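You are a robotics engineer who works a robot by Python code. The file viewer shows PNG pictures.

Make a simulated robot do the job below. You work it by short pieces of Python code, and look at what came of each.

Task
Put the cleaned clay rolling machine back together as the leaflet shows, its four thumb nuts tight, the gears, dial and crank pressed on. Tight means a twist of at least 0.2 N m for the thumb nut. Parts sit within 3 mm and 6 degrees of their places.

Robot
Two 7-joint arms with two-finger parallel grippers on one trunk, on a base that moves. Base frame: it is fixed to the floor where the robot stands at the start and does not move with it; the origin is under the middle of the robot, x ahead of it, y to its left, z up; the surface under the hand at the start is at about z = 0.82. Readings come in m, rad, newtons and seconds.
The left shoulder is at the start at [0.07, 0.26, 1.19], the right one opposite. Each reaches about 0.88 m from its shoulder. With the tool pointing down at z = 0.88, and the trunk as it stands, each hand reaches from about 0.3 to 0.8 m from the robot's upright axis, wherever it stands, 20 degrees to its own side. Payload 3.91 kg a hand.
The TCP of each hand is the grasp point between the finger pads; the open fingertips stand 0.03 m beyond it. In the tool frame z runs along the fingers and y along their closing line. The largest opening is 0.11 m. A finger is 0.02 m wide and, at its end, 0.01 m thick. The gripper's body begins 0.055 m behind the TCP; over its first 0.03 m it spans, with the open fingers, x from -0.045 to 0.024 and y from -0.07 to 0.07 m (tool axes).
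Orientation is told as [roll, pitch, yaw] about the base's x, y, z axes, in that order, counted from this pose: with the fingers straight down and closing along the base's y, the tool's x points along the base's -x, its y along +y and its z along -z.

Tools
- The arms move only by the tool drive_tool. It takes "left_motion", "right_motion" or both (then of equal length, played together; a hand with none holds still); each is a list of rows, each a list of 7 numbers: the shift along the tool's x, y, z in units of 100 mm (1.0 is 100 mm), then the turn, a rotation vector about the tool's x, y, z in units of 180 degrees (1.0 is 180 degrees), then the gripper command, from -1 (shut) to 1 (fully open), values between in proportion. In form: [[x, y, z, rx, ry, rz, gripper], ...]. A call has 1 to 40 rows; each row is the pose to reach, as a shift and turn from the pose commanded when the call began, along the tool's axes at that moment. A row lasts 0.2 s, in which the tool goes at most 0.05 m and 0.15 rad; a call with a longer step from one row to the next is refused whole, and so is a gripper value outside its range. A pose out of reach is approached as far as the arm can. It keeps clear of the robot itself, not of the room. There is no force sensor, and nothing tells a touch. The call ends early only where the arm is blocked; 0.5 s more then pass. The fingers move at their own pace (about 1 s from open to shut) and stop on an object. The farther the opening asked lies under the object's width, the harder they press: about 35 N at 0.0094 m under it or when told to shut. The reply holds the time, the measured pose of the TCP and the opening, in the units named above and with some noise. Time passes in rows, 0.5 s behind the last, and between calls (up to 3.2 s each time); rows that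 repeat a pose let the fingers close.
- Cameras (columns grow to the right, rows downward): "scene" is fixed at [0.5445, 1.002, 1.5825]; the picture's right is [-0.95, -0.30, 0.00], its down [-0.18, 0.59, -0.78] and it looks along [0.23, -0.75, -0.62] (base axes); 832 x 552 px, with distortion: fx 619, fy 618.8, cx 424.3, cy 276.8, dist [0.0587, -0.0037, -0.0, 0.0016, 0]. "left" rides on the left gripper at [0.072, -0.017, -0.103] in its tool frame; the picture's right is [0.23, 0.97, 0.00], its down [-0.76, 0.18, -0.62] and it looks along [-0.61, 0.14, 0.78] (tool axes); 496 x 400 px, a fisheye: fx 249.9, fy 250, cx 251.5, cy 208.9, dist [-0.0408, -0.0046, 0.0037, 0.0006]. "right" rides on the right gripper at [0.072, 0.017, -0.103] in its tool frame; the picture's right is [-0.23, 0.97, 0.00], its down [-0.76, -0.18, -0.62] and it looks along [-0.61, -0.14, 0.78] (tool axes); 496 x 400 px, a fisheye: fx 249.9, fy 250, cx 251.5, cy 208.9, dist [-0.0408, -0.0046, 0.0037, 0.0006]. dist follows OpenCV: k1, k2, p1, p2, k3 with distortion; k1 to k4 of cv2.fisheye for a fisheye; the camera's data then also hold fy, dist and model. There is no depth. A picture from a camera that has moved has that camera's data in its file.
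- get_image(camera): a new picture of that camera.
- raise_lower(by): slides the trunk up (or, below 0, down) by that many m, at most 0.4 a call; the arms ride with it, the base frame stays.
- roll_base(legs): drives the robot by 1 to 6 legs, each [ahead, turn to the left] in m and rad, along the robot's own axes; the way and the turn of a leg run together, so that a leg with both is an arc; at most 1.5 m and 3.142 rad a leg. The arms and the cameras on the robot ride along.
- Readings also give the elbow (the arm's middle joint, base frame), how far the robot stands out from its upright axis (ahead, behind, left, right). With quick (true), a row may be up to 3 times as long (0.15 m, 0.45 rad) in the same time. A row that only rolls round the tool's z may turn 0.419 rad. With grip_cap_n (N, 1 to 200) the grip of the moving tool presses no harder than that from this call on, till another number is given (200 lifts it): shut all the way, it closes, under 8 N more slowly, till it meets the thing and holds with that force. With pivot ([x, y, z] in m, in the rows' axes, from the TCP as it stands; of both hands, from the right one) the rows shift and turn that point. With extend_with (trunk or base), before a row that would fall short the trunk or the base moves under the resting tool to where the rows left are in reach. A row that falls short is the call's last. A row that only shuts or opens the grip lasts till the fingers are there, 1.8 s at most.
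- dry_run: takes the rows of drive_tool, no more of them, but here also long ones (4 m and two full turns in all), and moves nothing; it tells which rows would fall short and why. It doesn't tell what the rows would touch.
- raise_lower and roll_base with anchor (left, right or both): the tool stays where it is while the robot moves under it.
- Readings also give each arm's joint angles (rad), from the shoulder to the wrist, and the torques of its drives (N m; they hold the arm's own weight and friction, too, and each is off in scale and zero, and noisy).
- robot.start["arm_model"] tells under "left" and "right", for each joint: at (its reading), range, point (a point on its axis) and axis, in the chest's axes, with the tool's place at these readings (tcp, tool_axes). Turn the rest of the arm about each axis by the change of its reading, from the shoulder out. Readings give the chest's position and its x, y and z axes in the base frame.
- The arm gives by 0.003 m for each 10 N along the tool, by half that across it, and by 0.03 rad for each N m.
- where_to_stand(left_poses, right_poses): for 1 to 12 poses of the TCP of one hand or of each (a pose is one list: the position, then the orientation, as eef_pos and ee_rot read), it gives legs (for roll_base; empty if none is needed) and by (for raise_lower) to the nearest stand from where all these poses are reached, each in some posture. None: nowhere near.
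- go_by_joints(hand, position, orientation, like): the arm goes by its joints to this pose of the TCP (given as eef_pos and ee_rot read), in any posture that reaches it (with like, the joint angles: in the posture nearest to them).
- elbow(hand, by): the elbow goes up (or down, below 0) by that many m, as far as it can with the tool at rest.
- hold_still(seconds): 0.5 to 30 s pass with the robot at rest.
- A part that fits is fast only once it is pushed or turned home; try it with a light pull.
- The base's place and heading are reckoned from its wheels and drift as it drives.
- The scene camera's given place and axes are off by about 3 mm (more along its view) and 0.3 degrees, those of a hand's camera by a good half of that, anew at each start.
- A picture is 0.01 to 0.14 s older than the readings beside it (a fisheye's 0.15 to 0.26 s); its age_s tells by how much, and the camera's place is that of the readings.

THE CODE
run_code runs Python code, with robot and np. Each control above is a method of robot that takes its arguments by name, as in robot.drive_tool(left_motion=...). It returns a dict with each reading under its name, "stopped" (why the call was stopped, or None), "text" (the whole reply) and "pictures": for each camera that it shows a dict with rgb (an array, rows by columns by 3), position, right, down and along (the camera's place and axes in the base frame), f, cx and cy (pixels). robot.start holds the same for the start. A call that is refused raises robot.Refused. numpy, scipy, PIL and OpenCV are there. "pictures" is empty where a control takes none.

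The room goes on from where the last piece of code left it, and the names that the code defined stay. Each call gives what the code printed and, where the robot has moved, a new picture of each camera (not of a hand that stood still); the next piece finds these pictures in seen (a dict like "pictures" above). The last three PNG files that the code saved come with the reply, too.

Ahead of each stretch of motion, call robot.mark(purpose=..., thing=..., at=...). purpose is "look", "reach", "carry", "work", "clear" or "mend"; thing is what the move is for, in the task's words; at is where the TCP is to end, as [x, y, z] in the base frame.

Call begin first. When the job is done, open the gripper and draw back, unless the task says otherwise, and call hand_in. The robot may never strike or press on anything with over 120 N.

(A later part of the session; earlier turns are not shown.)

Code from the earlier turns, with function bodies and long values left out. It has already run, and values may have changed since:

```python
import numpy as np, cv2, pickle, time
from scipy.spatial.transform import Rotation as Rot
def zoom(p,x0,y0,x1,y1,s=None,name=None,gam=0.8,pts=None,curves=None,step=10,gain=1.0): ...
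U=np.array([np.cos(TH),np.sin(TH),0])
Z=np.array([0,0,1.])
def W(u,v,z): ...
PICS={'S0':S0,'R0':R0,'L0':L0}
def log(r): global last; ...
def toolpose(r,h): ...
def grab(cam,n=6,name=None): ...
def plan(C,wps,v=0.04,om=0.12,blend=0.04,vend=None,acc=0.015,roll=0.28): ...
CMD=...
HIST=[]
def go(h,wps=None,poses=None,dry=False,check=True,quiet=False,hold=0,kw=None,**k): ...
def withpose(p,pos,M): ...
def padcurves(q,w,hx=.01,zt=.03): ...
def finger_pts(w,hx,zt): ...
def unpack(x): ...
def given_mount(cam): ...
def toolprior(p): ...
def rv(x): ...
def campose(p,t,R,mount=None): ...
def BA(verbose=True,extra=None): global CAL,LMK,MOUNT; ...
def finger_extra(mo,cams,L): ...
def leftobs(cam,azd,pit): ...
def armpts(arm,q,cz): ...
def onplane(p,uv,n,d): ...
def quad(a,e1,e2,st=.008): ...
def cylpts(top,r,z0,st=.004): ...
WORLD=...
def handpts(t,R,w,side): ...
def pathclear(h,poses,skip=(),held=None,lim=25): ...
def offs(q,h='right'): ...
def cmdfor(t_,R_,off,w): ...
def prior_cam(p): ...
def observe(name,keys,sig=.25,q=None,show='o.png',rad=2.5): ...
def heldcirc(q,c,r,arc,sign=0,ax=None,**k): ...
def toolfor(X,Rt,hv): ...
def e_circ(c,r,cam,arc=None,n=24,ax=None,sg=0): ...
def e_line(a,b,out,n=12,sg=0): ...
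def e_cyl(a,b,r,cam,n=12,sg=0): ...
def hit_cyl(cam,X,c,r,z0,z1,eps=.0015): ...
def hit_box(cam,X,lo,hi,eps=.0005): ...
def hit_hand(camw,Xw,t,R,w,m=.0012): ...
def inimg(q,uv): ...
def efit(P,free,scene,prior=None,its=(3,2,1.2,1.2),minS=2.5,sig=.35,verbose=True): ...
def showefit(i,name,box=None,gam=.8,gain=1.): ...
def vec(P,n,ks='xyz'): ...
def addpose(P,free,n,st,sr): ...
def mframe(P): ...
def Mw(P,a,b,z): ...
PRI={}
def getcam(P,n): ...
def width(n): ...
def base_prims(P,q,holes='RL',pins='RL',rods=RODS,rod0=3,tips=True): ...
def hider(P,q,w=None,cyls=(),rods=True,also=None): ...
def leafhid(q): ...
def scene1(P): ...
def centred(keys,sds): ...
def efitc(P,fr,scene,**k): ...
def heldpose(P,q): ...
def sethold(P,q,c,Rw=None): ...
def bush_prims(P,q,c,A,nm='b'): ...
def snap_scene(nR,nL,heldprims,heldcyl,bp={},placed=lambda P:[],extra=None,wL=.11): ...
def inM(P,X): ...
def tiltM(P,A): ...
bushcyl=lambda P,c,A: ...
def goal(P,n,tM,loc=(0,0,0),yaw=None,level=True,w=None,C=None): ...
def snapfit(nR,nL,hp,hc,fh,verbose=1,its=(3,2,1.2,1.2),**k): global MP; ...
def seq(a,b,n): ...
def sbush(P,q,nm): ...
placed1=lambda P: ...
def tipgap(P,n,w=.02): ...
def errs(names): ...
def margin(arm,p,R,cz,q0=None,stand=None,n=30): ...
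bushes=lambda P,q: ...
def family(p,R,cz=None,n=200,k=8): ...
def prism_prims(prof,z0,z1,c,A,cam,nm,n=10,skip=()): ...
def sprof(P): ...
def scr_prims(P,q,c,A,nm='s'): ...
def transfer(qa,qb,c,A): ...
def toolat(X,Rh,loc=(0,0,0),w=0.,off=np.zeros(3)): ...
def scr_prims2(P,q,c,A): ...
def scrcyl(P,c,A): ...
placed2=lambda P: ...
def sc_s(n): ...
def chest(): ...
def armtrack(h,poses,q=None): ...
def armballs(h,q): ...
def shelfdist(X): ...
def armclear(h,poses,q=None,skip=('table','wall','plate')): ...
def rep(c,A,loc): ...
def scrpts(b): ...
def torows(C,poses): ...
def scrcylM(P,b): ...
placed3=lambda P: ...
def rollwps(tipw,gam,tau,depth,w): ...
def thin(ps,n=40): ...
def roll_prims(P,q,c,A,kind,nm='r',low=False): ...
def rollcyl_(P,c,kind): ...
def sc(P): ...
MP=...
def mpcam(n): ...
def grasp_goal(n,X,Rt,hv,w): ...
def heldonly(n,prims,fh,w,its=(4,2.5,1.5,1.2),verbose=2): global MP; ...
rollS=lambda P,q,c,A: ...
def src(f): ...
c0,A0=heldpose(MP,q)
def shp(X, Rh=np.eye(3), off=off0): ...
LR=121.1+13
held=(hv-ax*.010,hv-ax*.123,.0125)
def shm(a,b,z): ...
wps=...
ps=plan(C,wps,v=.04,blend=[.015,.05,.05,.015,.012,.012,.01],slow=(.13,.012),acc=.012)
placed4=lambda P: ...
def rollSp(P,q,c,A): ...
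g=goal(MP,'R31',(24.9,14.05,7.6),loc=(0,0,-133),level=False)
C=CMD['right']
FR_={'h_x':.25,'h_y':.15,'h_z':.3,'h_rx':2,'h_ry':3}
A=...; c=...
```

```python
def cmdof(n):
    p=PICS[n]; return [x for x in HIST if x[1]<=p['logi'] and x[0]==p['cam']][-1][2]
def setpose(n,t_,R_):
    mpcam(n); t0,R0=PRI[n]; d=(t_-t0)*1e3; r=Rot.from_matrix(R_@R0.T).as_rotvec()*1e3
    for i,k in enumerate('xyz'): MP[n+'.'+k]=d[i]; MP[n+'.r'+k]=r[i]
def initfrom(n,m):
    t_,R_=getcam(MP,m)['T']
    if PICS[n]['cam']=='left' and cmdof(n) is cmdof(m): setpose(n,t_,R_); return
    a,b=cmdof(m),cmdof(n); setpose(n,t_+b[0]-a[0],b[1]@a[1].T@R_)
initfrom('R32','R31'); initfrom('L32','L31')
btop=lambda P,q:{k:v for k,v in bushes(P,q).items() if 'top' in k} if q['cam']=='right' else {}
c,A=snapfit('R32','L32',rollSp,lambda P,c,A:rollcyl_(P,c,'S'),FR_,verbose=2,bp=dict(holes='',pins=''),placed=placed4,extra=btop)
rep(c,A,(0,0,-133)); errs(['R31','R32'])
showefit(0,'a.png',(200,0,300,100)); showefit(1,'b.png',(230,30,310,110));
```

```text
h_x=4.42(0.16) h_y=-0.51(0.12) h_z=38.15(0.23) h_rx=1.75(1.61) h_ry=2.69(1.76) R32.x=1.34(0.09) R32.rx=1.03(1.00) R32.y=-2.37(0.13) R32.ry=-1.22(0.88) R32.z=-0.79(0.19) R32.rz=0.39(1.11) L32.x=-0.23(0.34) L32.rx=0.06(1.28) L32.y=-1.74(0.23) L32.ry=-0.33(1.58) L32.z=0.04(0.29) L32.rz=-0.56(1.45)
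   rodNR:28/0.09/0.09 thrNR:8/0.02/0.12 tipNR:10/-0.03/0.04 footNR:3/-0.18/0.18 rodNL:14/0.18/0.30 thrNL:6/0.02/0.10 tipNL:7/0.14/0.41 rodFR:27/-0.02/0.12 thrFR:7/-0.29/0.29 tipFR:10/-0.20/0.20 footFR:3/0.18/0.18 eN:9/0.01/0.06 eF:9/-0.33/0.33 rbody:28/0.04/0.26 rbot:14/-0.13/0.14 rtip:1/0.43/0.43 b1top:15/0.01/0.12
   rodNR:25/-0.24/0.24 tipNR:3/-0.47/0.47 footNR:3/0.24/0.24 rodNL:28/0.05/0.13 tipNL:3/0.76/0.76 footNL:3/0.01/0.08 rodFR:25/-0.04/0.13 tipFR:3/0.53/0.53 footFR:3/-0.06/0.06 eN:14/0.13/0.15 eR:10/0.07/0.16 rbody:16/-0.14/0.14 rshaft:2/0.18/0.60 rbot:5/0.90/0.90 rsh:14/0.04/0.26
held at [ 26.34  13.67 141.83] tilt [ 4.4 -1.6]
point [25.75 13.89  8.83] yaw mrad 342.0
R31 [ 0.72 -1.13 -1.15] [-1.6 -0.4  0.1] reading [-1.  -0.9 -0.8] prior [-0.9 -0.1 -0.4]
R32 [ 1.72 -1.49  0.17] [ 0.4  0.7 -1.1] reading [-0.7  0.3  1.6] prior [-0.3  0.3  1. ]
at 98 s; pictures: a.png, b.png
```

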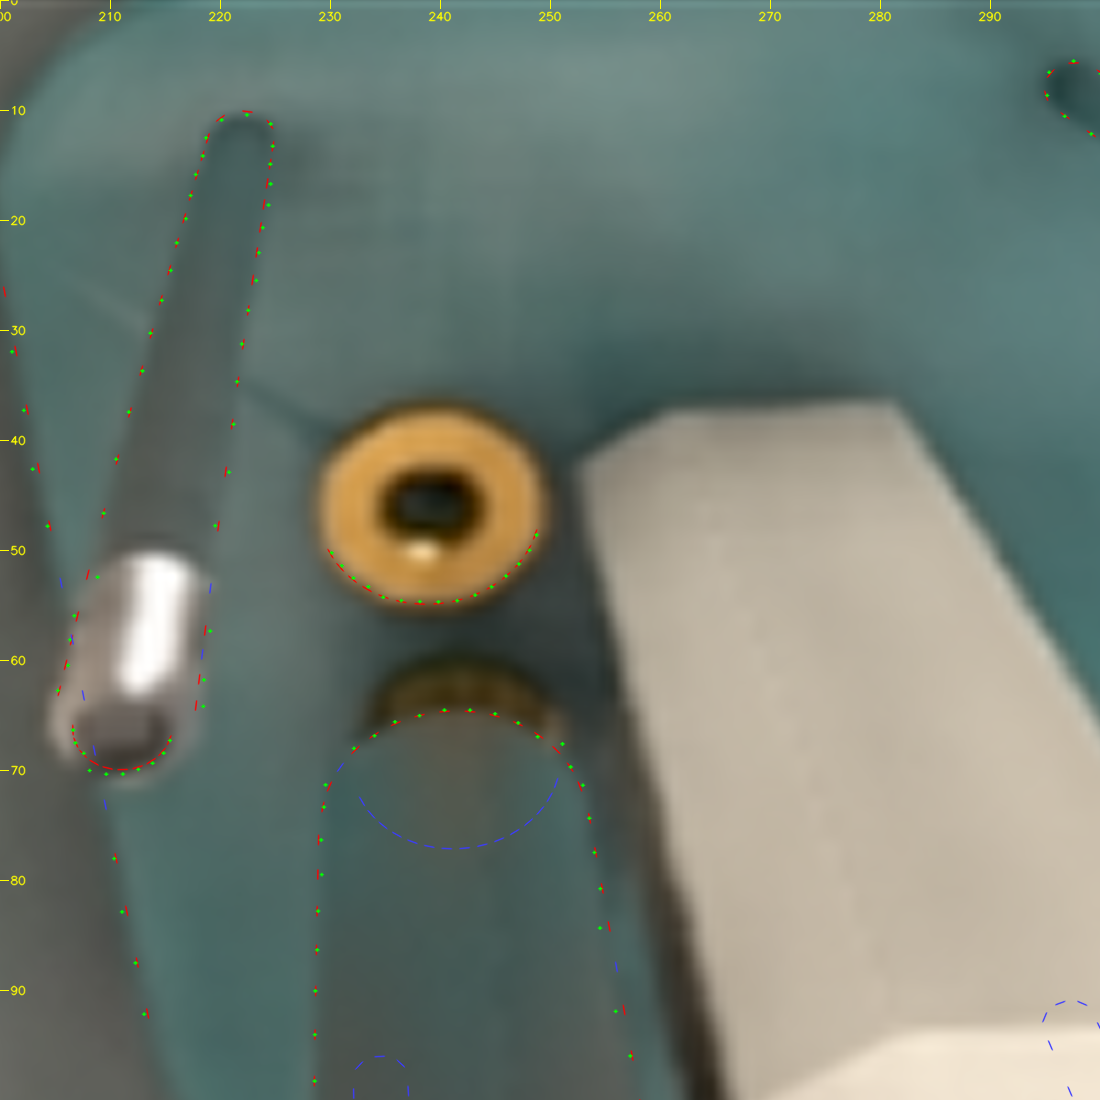

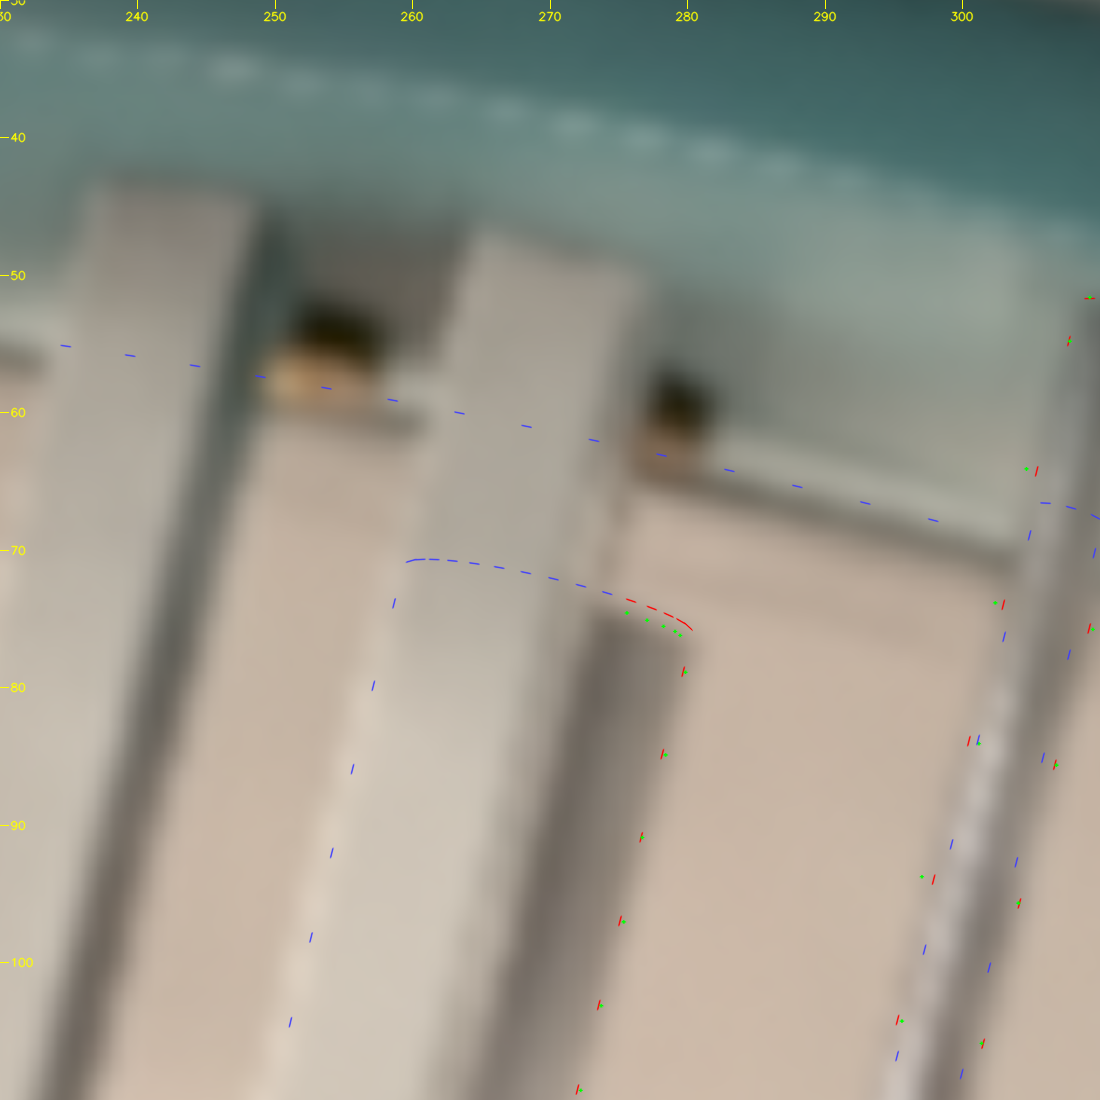

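```python
Rm=mframe(MP)[1]
def nud(da,db,dz,C=None,w=None):
    C=C or CMD['right']; return (C[0]+mframe(MP)[1]@np.array([da,db,dz])*1e-3,C[1],C[2] if w is None else w)
go('right',poses=[nud(-.9,.2,-1),nud(-.9,.2,-2.5),nud(-.9,.2,-4.5),nud(-.9,.2,-6.5),nud(-.9,.2,-8.5)],hold=2);
grab('right',4,'R33'); grab('left',4,'L33'); initfrom('R33','R32'); initfrom('L33','L32')
c,A=snapfit('R33','L33',rollSp,lambda P,c,A:rollcyl_(P,c,'S'),FR_,verbose=2,bp=dict(holes='',pins=''),placed=placed4,extra=btop)
rep(c,A,(0,0,-133)); errs(['R32','R33'])
showefit(0,'a.png',(200,0,300,100)); showefit(1,'b.png',(230,30,310,110));
```

```text
t 99.3 rows 7 stopped None TCP uvz [0.9227 0.481  1.0077] err mm uvz [-1.4 -0.8 -0.7] rot mrad [ 0.6  2.  -2. ] w 0.007 q [1.508, 0.588, -1.679, 0.819, -1.257, 0.325, 0.59] tq [26.61, -0.48, 6.15, 0.17, 0.16, 0.51, -0.05] chest 1.32
h_x=4.42(0.17) h_y=-0.51(0.12) h_z=38.22(0.25) h_rx=1.74(1.65) h_ry=3.07(1.92) R33.x=1.10(0.09) R33.rx=-0.09(1.02) R33.y=-2.46(0.13) R33.ry=-1.15(0.89) R33.z=0.40(0.20) R33.rz=0.52(1.13) L33.x=-0.14(0.35) L33.rx=-0.27(1.29) L33.y=-1.73(0.23) L33.ry=-0.18(1.59) L33.z=0.03(0.29) L33.rz=-0.16(1.46)
   rodNR:28/0.05/0.08 thrNR:7/0.17/0.22 tipNR:10/-0.07/0.16 footNR:3/-0.01/0.05 rodNL:14/-0.08/0.24 thrNL:6/-0.37/0.42 tipNL:10/0.55/0.71 rodFR:26/-0.00/0.11 thrFR:6/-0.24/0.24 tipFR:9/0.23/0.30 footFR:3/0.17/0.17 eN:11/-0.07/0.11 eF:8/-0.38/0.38 rbody:18/0.05/0.16 rbot:13/-0.14/0.14 rtip:1/0.71/0.71 b1top:15/0.08/0.09
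   rodNR:25/-0.27/0.27 tipNR:3/-0.43/0.43 footNR:3/0.21/0.21 rodNL:28/0.04/0.14 tipNL:3/0.75/0.75 footNL:3/0.11/0.11 rodFR:24/-0.09/0.10 tipFR:3/0.45/0.45 footFR:3/0.01/0.02 eN:14/0.06/0.14 eR:10/0.15/0.15 rbody:16/-0.08/0.09 rshaft:1/-0.82/0.82 rbot:4/0.91/0.91 rsh:5/0.03/0.03
held at [ 24.57  13.25 133.1 ] tilt [ 4.  -2.2]
point [24.04 13.55  0.1 ] yaw mrad 341.5
R32 [ 1.72 -1.49  0.17] [ 0.4  0.7 -1.1] reading [-0.7  0.3  1.6] prior [-0.3  0.3  1. ]
R33 [ 0.8  -2.16 -0.01] [ 1.2 -0.1 -1.5] reading [-1.4 -0.8 -0.7] prior [-1.  -0.2 -0.4]
at 99 s; pictures: scene, right, a.png, b.png
```

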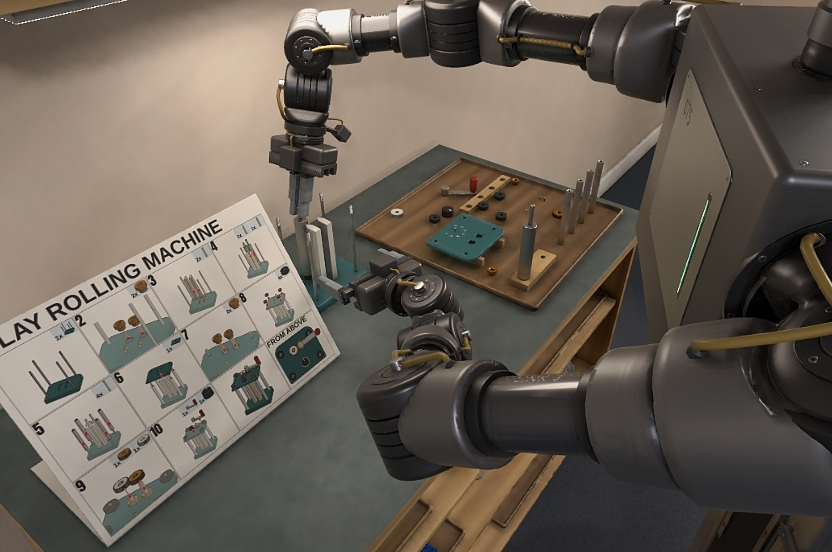

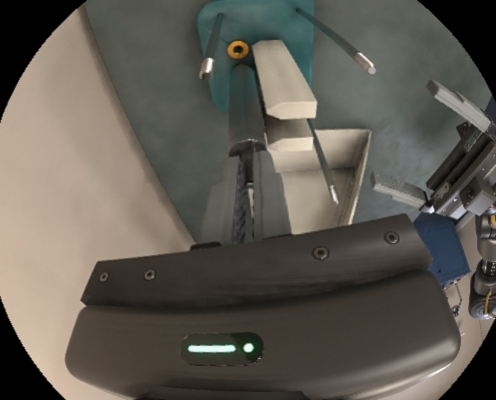

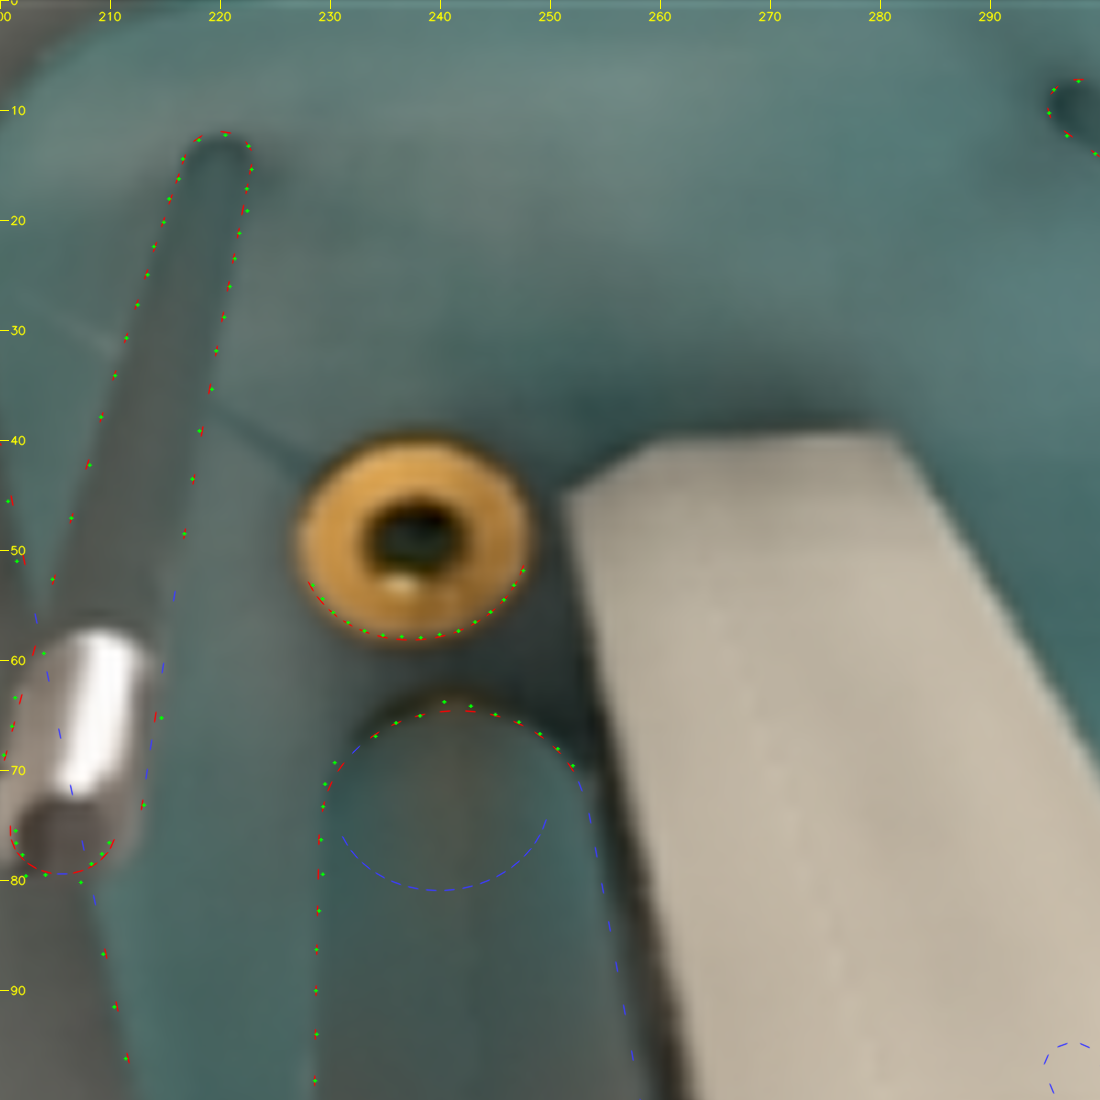

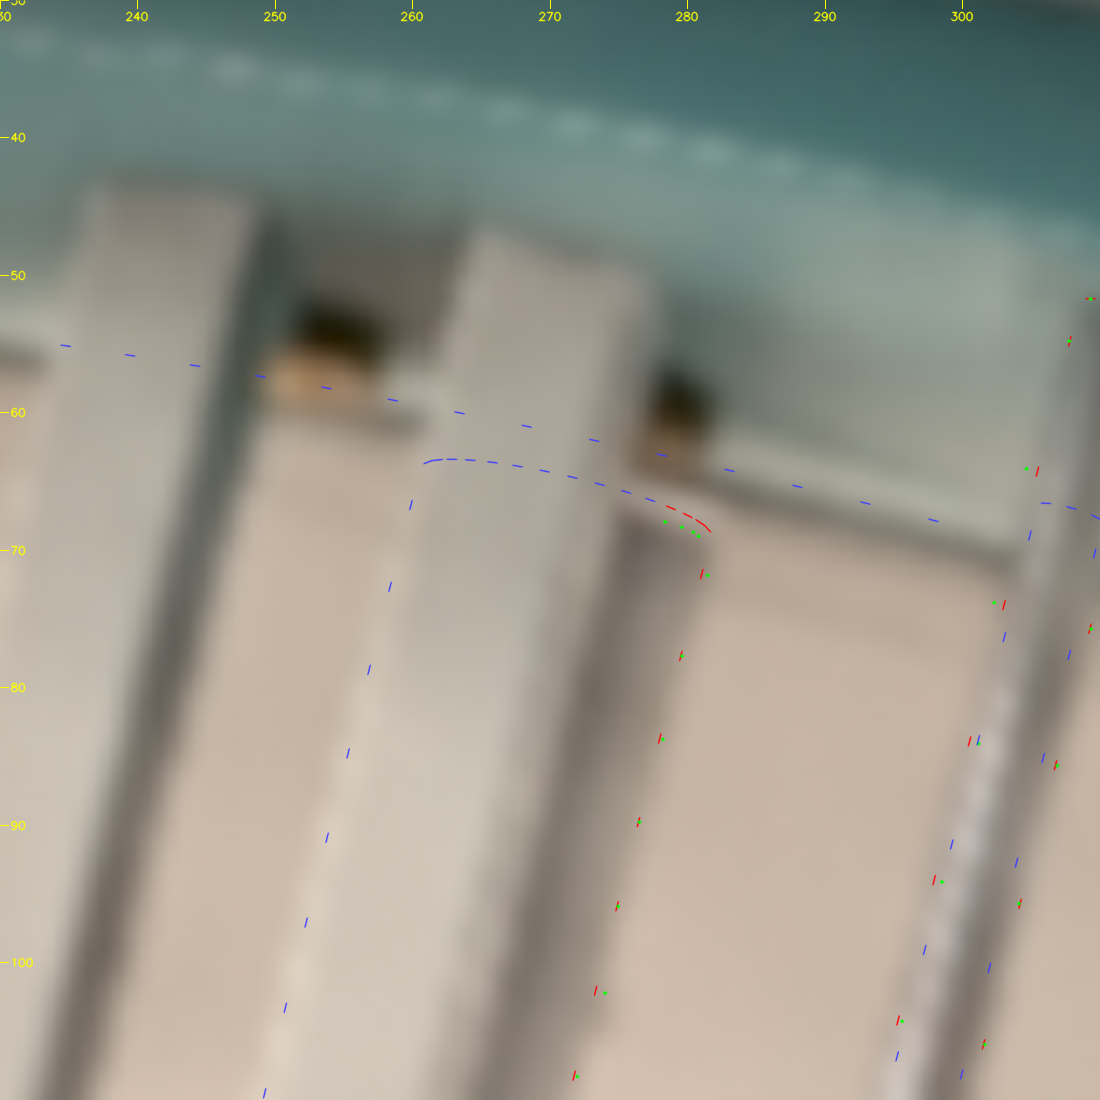

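```python
go('right',poses=[nud(.5,.5,-1.5),nud(.6,.6,-3.5),nud(.6,.6,-5.5),nud(.6,.6,-7.3)],hold=2);
grab('right',4,'R34'); grab('left',4,'L34'); initfrom('R34','R33'); initfrom('L34','L33')
c,A=snapfit('R34','L34',rollSp,lambda P,c,A:rollcyl_(P,c,'S'),FR_,verbose=2,bp=dict(holes='',pins=''),placed=placed4,extra=btop)
rep(c,A,(0,0,-121)); errs(['R33','R34'])
showefit(0,'a.png',(200,0,300,100)); showefit(1,'b.png',(230,30,310,110));
```

```text
t 100.6 rows 6 stopped None TCP uvz [0.925  0.4834 1.0009] err mm uvz [ 0.3  1.  -0.2] rot mrad [-3.  -1.3 -1.9] w 0.007 q [1.497, 0.572, -1.688, 0.792, -1.248, 0.328, 0.581] tq [26.18, -0.47, 6.26, 0.37, 0.21, 0.71, -0.09] chest 1.32
h_x=4.40(0.17) h_y=-0.50(0.12) h_z=38.15(0.24) h_rx=1.20(1.67) h_ry=2.50(1.85) R34.x=0.48(0.08) R34.rx=0.62(0.98) R34.y=-1.58(0.12) R34.ry=-0.03(0.89) R34.z=-0.17(0.15) R34.rz=0.38(1.12) L34.x=-0.08(0.34) L34.rx=-0.20(1.30) L34.y=-1.66(0.23) L34.ry=0.23(1.60) L34.z=0.09(0.28) L34.rz=-0.78(1.45)
   rodNR:28/0.12/0.12 thrNR:8/0.15/0.16 tipNR:10/-0.12/0.12 footNR:3/-0.08/0.08 rodNL:12/-0.07/0.35 thrNL:5/-0.08/0.32 tipNL:10/-0.17/0.24 rodFR:27/-0.01/0.10 thrFR:5/-0.17/0.17 tipFR:7/0.28/0.28 footFR:3/0.15/0.15 eN:9/0.14/0.14 eF:7/-0.37/0.37 rbody:29/0.06/0.26 rbot:15/-0.17/0.18 rtip:1/0.81/0.81 b1top:15/0.10/0.13
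   rodNR:24/-0.28/0.28 tipNR:3/-0.37/0.37 footNR:3/0.15/0.21 rodNL:28/0.07/0.16 tipNL:3/0.25/0.25 footNL:3/-0.11/0.11 rodFR:25/-0.13/0.19 tipFR:3/0.96/0.96 footFR:3/-0.09/0.09 eN:14/0.02/0.14 eR:10/0.10/0.12 rbody:16/-0.08/0.08 rbot:5/0.71/0.71 rsh:5/-0.25/0.25
held at [ 25.52  14.95 126.  ] tilt [2.3 2.5]
point [25.24 14.65  5.  ] yaw mrad 341.5
R33 [ 0.8  -2.16 -0.01] [ 1.2 -0.1 -1.5] reading [-1.4 -0.8 -0.7] prior [-1.  -0.2 -0.4]
R34 [ 1.14 -0.89  0.16] [-3.3 -1.  -1.6] reading [ 0.3  1.  -0.2] prior [0.2 0.5 0.3]
at 101 s; pictures: scene, right, a.png, b.png
```

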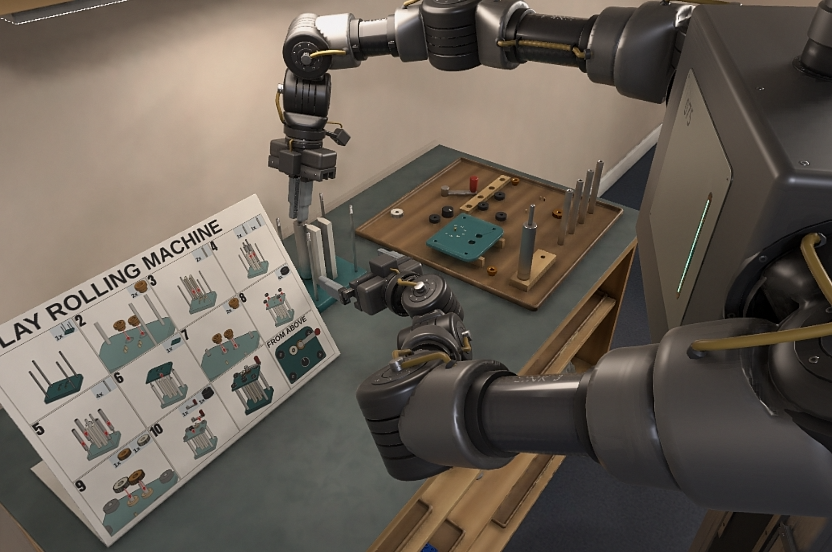

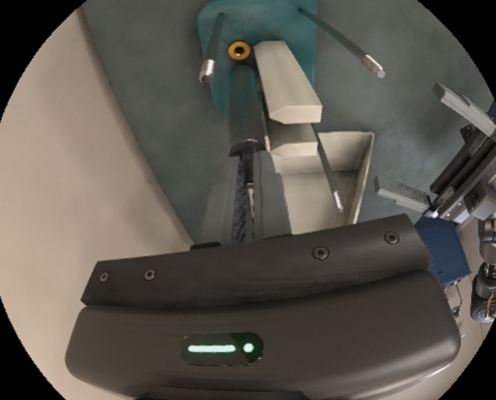

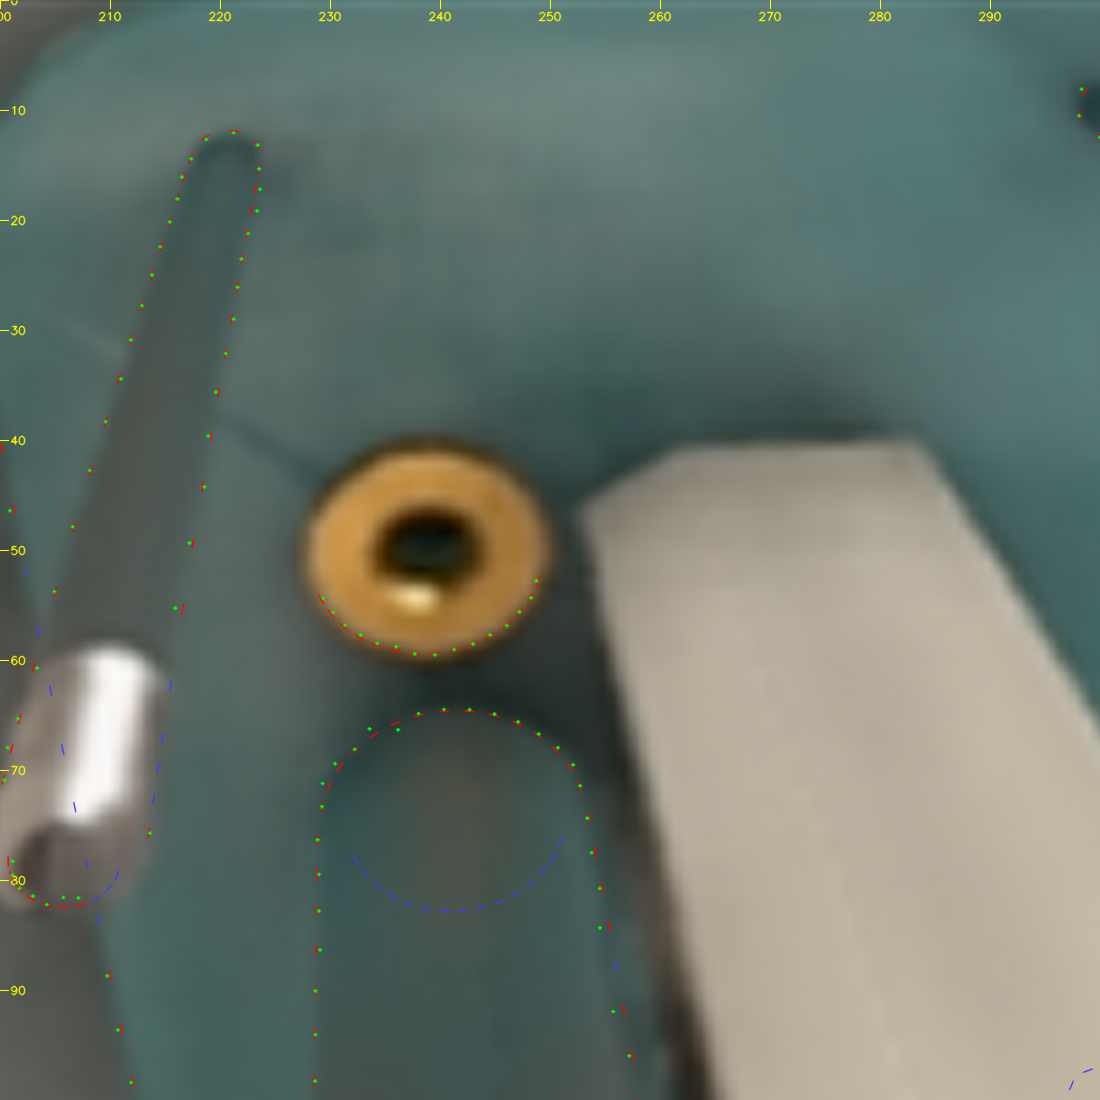

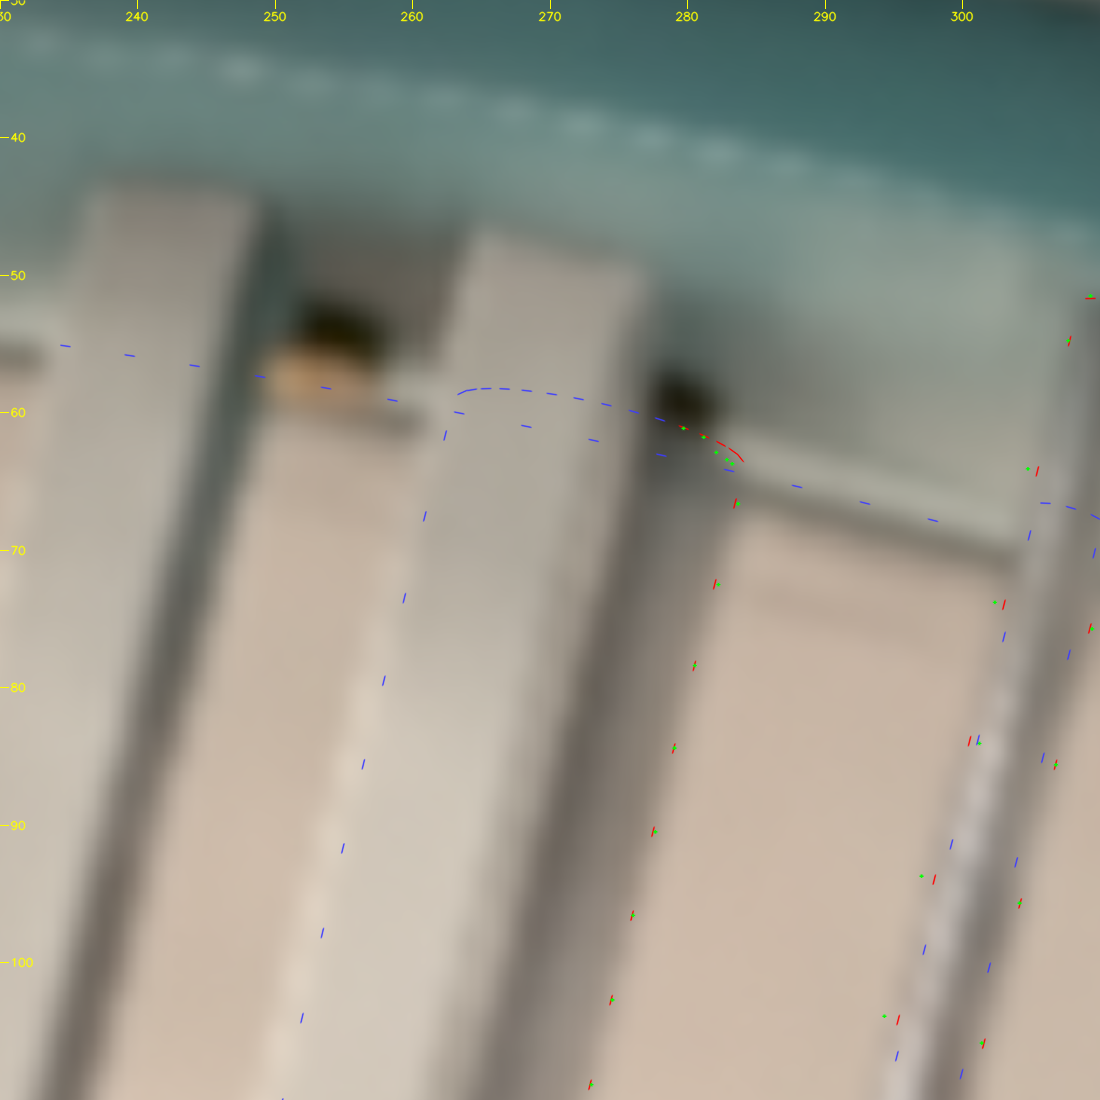

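```python
go('right',poses=[nud(-.3,-.4,-.8)]); 
robot.mark(purpose='clear',thing='short roller',at=[float(x) for x in CMD['right'][0]+Z*.03])
go('right',poses=[nud(0,0,0,w=.024)],hold=2);
grab('right',4,'R35'); grab('left',4,'L35'); initfrom('R35','R34'); initfrom('L35','L34')
def placedroll(P,q,nm,kind):
    c=Mw(P,P[nm+'a'],P[nm+'b'],P[nm+'z']); A=rv(mframe(P)[1]@np.array([-P[nm+'tb'],P[nm+'ta'],0])*1e-3); 
    return c,A
MP.update(SSa=25.,SSb=14.,SSz=125.5,SSta=0.,SStb=0.,rL=120.3)
def exS(P,q):
    c,A=placedroll(P,q,'SS','S'); return {**btop(P,q),**roll_prims(P,q,c,A,'S',nm='S')}
c,A=snapfit('R35','L35',None,None,{'SSa':2,'SSb':2,'SSz':1,'SSta':15,'SStb':15},verbose=2,bp=dict(holes='',pins=''),placed=lambda P:placed4(P)+[('SbodySshSbotSshaftStip',)+z for z in rollcyl_(P,placedroll(P,None,'SS','S')[0],'S')],extra=exS)
showefit(0,'a.png',(190,0,380,200)); showefit(1,'b.png',(160,10,340,210));
```

```text
t 100.9 rows 1 stopped None TCP uvz [0.925  0.4835 1.0009] err mm uvz [0.6 1.5 0.6] rot mrad [-3.  -1.3 -1.9] w 0.007 q [1.497, 0.572, -1.688, 0.791, -1.248, 0.328, 0.581] tq [24.62, -1.23, 5.6, 0.2, 0.28, 0.66, -0.07] chest 1.32
t 102.3 rows 3 stopped None TCP uvz [0.9231 0.4815 1.0004] err mm uvz [-1.4 -0.5  0.1] rot mrad [ 1.6  2.1 -1. ] w 0.0241 q [1.494, 0.578, -1.684, 0.798, -1.244, 0.33, 0.579] tq [25.19, -0.1, 5.52, 0.04, 0.1, 0.41, -0.06] chest 1.32
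SSa=25.23(0.13) SSb=14.74(0.28) SSz=125.51(0.26) SSta=1.70(2.16) SStb=2.95(3.16) R35.x=0.99(0.07) R35.rx=0.05(0.97) R35.y=-2.10(0.11) R35.ry=-1.65(0.86) R35.z=-0.34(0.14) R35.rz=-0.52(1.08) L35.x=-0.46(0.34) L35.rx=-0.49(1.30) L35.y=-1.55(0.23) L35.ry=0.13(1.59) L35.z=0.31(0.29) L35.rz=-0.35(1.47)
   rodNR:28/0.08/0.09 thrNR:8/0.01/0.15 tipNR:10/-0.06/0.08 footNR:3/-0.18/0.18 rodNL:12/-0.02/0.29 thrNL:6/-0.01/0.28 tipNL:1/0.43/0.43 rodFR:27/0.02/0.16 thrFR:7/-0.34/0.34 tipFR:8/0.13/0.63 footFR:3/0.01/0.07 rodFL:3/0.71/0.91 thrFL:4/-0.30/0.30 tipFL:10/-0.07/0.09 eN:9/0.05/0.07 eF:6/-0.37/0.37 b1top:15/-0.03/0.10 Sbody:30/0.00/0.18 Sshaft:9/0.01/0.18 Ssh:8/0.13/0.16 Sbot:14/-0.06/0.09 Stip:7/-0.00/0.76
   rodNR:24/-0.19/0.22 tipNR:3/0.36/0.36 footNR:3/0.08/0.08 rodNL:28/-0.04/0.15 tipNL:3/0.42/0.42 footNL:3/-0.06/0.06 rodFR:25/-0.06/0.18 tipFR:3/0.16/0.16 footFR:3/-0.03/0.03 eN:14/-0.02/0.11 eR:10/-0.06/0.14 Sbody:16/-0.07/0.07 Sbot:5/0.52/0.52 Ssh:5/-0.15/0.32
held at [ 24.61  13.92 124.83] tilt [ 4.1 -2.3]
at 102 s; pictures: scene, right, a.png, b.png
```

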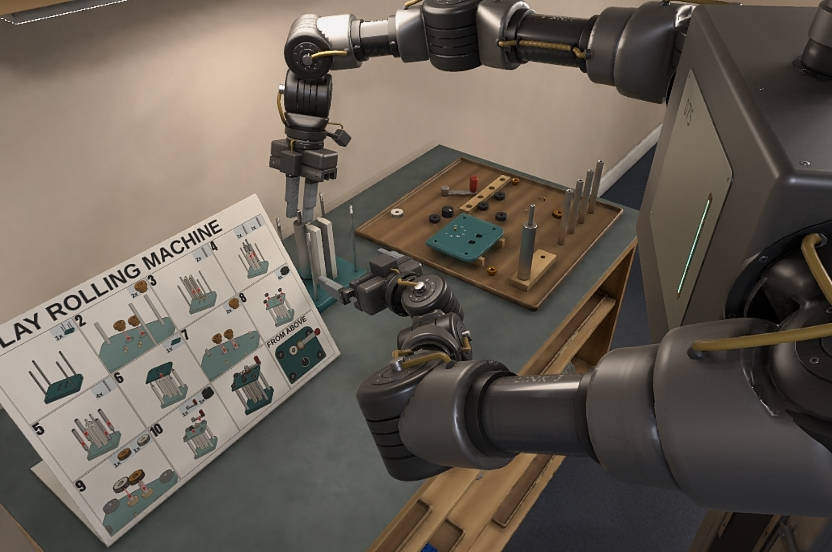

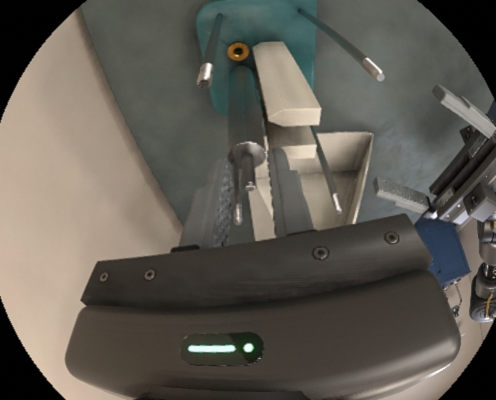

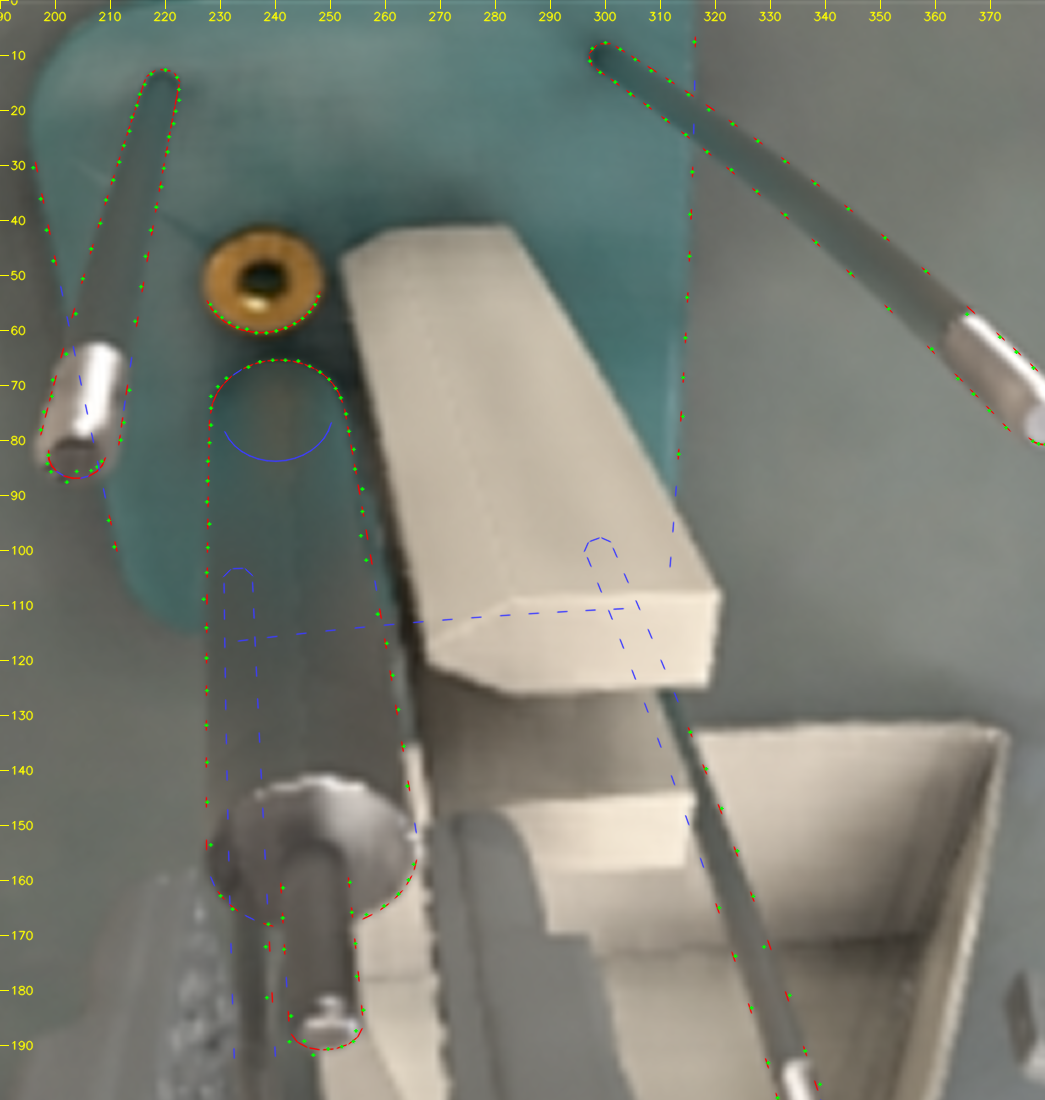

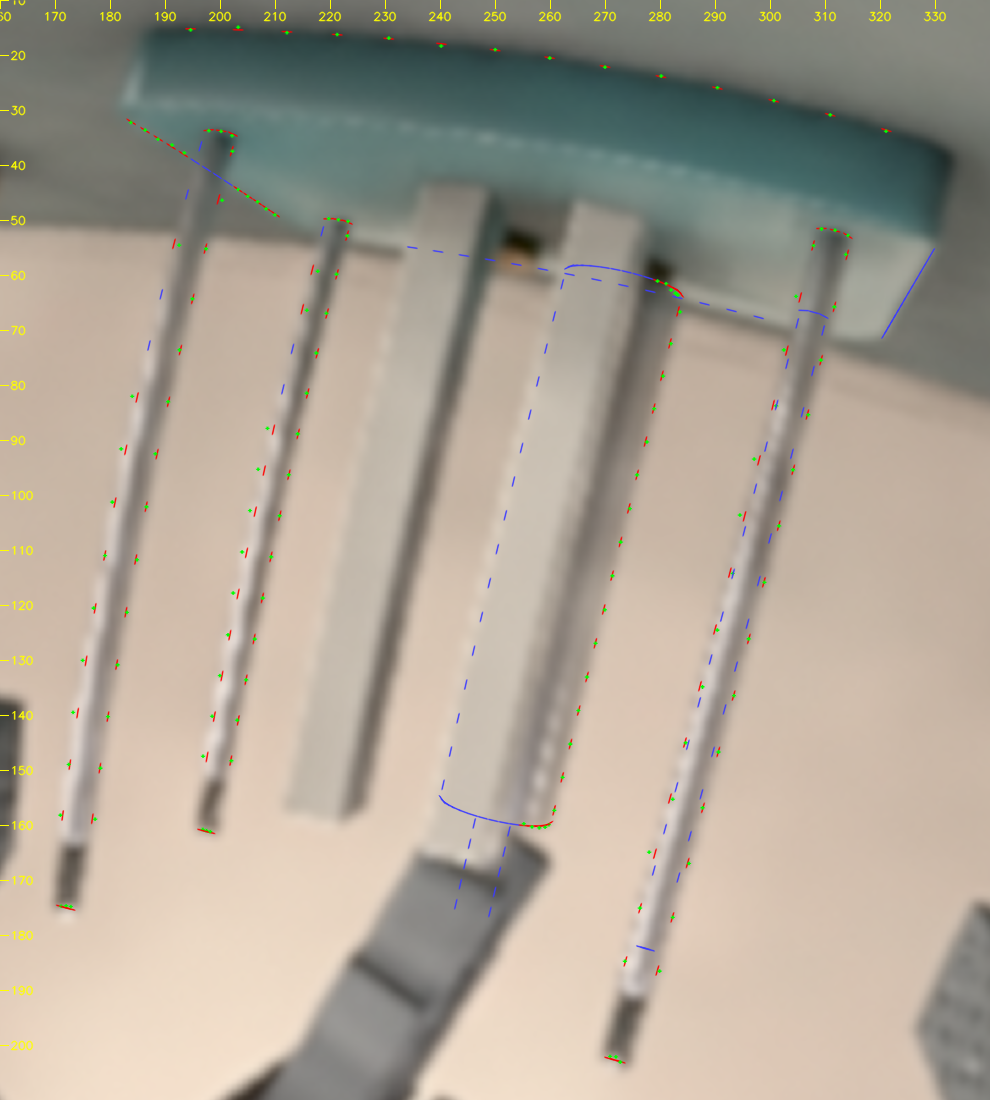

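```python
def rollpts(c,T): return np.concatenate([cylpts(c,.0125,c[2]-.12),cylpts(c+Z*T,.004,c[2])])
WORLD['rS']=rollpts(Mw(MP,25,14,125.5),.0255)
C=CMD['right']; cL=W(MP['rLu'],MP['rLv'],MP['rz'])*1e-3
G29=cmdof('R29'); gL=(G29[0]+cL-W(MP['rSu'],MP['rSv'],MP['rz'])*1e-3+Z*.009,G29[1],.03)
wps=[(C[0]+Z*.036,C[1],.026),(W(.78,.35,1.05),C[1],.03),(gL[0]+Z*.042,gL[1],.03),gL]
ps=plan(C,wps,v=.045,blend=[.014,.06,.014],slow=(.02,.012))
print(len(ps),pathclear('right',ps),armclear('right',ps))
robot.mark(purpose='reach',thing='long roller',at=[float(x) for x in gL[0]])
go('right',poses=ps,hold=2);
grab('right',4,'R36'); zoom(PICS['R36'],140,0,360,220,name='a.png',step=20);
```

```text
15 {'FL': (23.0, 'finger', 0), 'scrL': (7.3, 'finger', 0), 'scrR': (14.5, 'finger', 0), 'rS': (6.6, 'finger', 1), 'NR': (23.2, 'finger', 3), 'rollL': (10.9, 'finger', 12)} {'shelf': (31.7, 1, 1), 'qend': [1.33, 1.73, -1.65, 2.39, -1.07, -0.02, 0.92], 'ikerr': np.float64(0.0001)}
t 108.4 rows 17 stopped None TCP uvz [0.5857 0.2409 1.0063] err mm uvz [-1.4  0.2 -1.8] rot mrad [-1.6  3.6 -2.4] w 0.0299 q [1.312, 1.735, -1.604, 2.4, -1.087, 0.003, 0.939] tq [4.52, 3.73, 6.44, 1.6, 0.6, 0.13, -0.15] chest 1.3107
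at 108 s; pictures: scene, right, a.png
```

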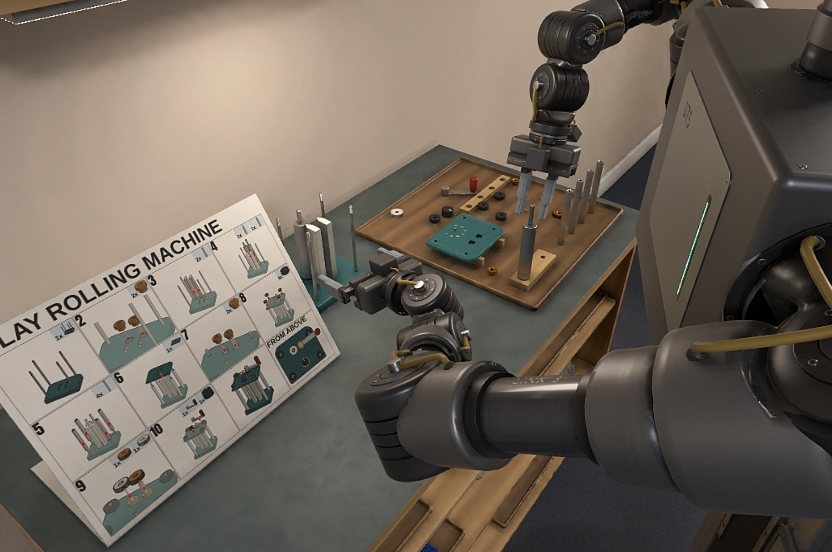

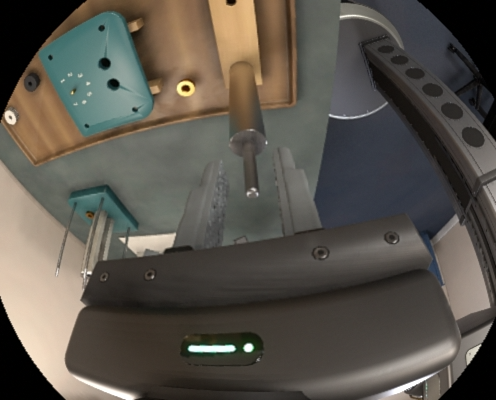

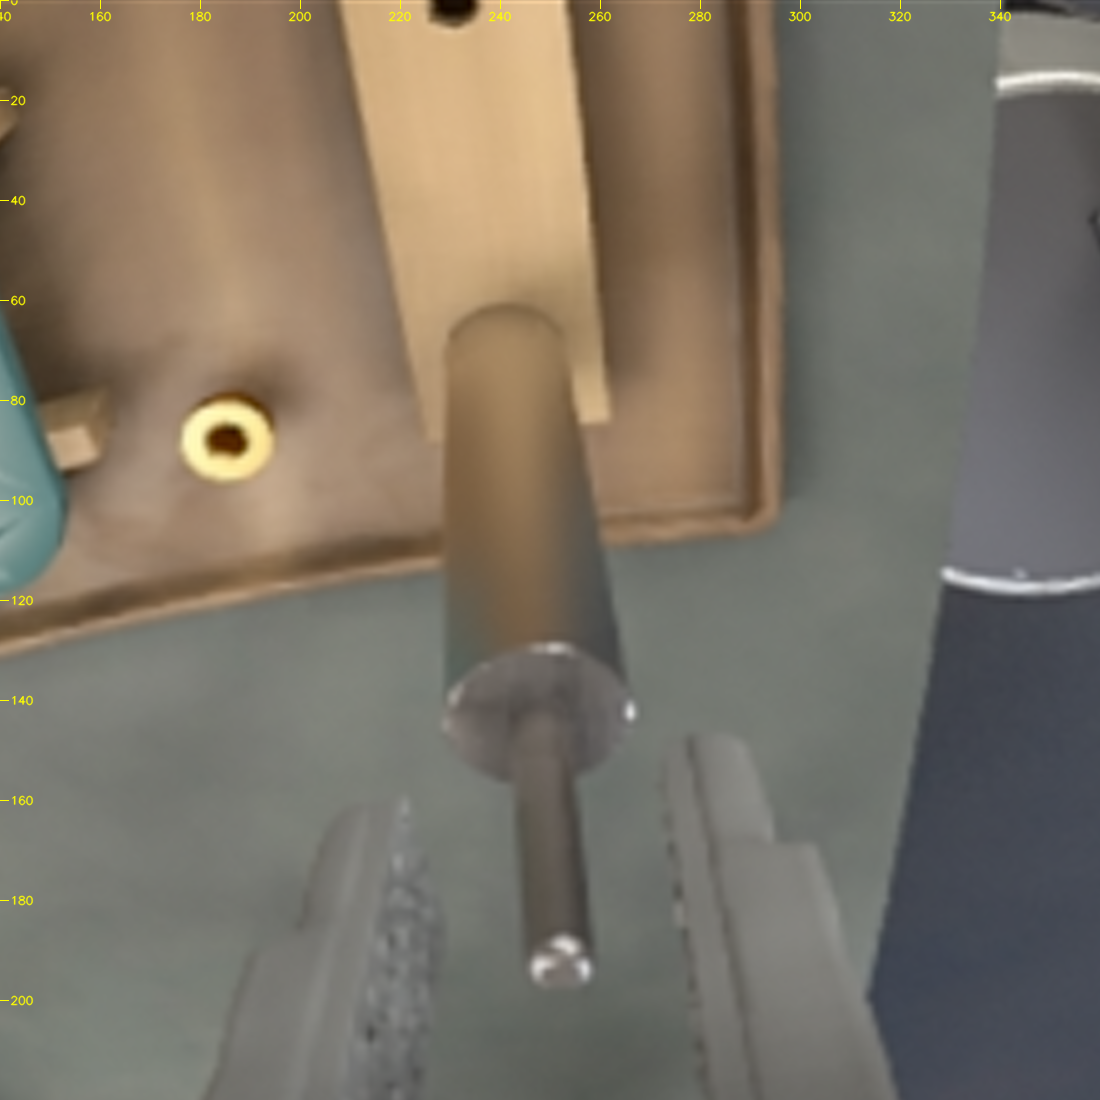

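```python
rollL_=lambda P,q,c,A:roll_prims(P,q,c,A,'L')
MP['rL']=120.6
q=mpcam('R36'); sethold(MP,q,cL)
c,A=heldonly('R36',rollL_,{'h_x':2,'h_y':2,'h_z':1.5,'h_rx':5,'h_ry':5},.03)
showefit(0,'a.png',(200,40,300,210));
print(toolpose(last,'left')[0],CMD['left'][0],last['left_joint angles'])
Rt=q['T'][1]; tip=c+A[:,2]*.03; print('shaft mid in tool',Rt.T@(tip-q['T'][0])*1e3)
```

```text
h_x=8.61(0.43) h_y=0.41(0.13) h_z=45.60(0.75) h_rx=-0.43(3.50) h_ry=3.59(1.96)
   rbody:32/0.04/0.20 rshaft:9/-0.03/0.16 rsh:10/0.16/0.49 rbot:15/-0.15/0.15 rtip:7/0.12/0.25
[0.5847 0.2473 0.96  ] [3.2372 1.6033]
[0.8817 0.2493 0.9442] [0.8808 0.2515 0.9443] [0.948, -0.255, -1.979, 1.138, 0.552, -0.754, 1.183]
shaft mid in tool [-0.6498  0.4321 17.0622]
at 108 s; pictures: a.png
```

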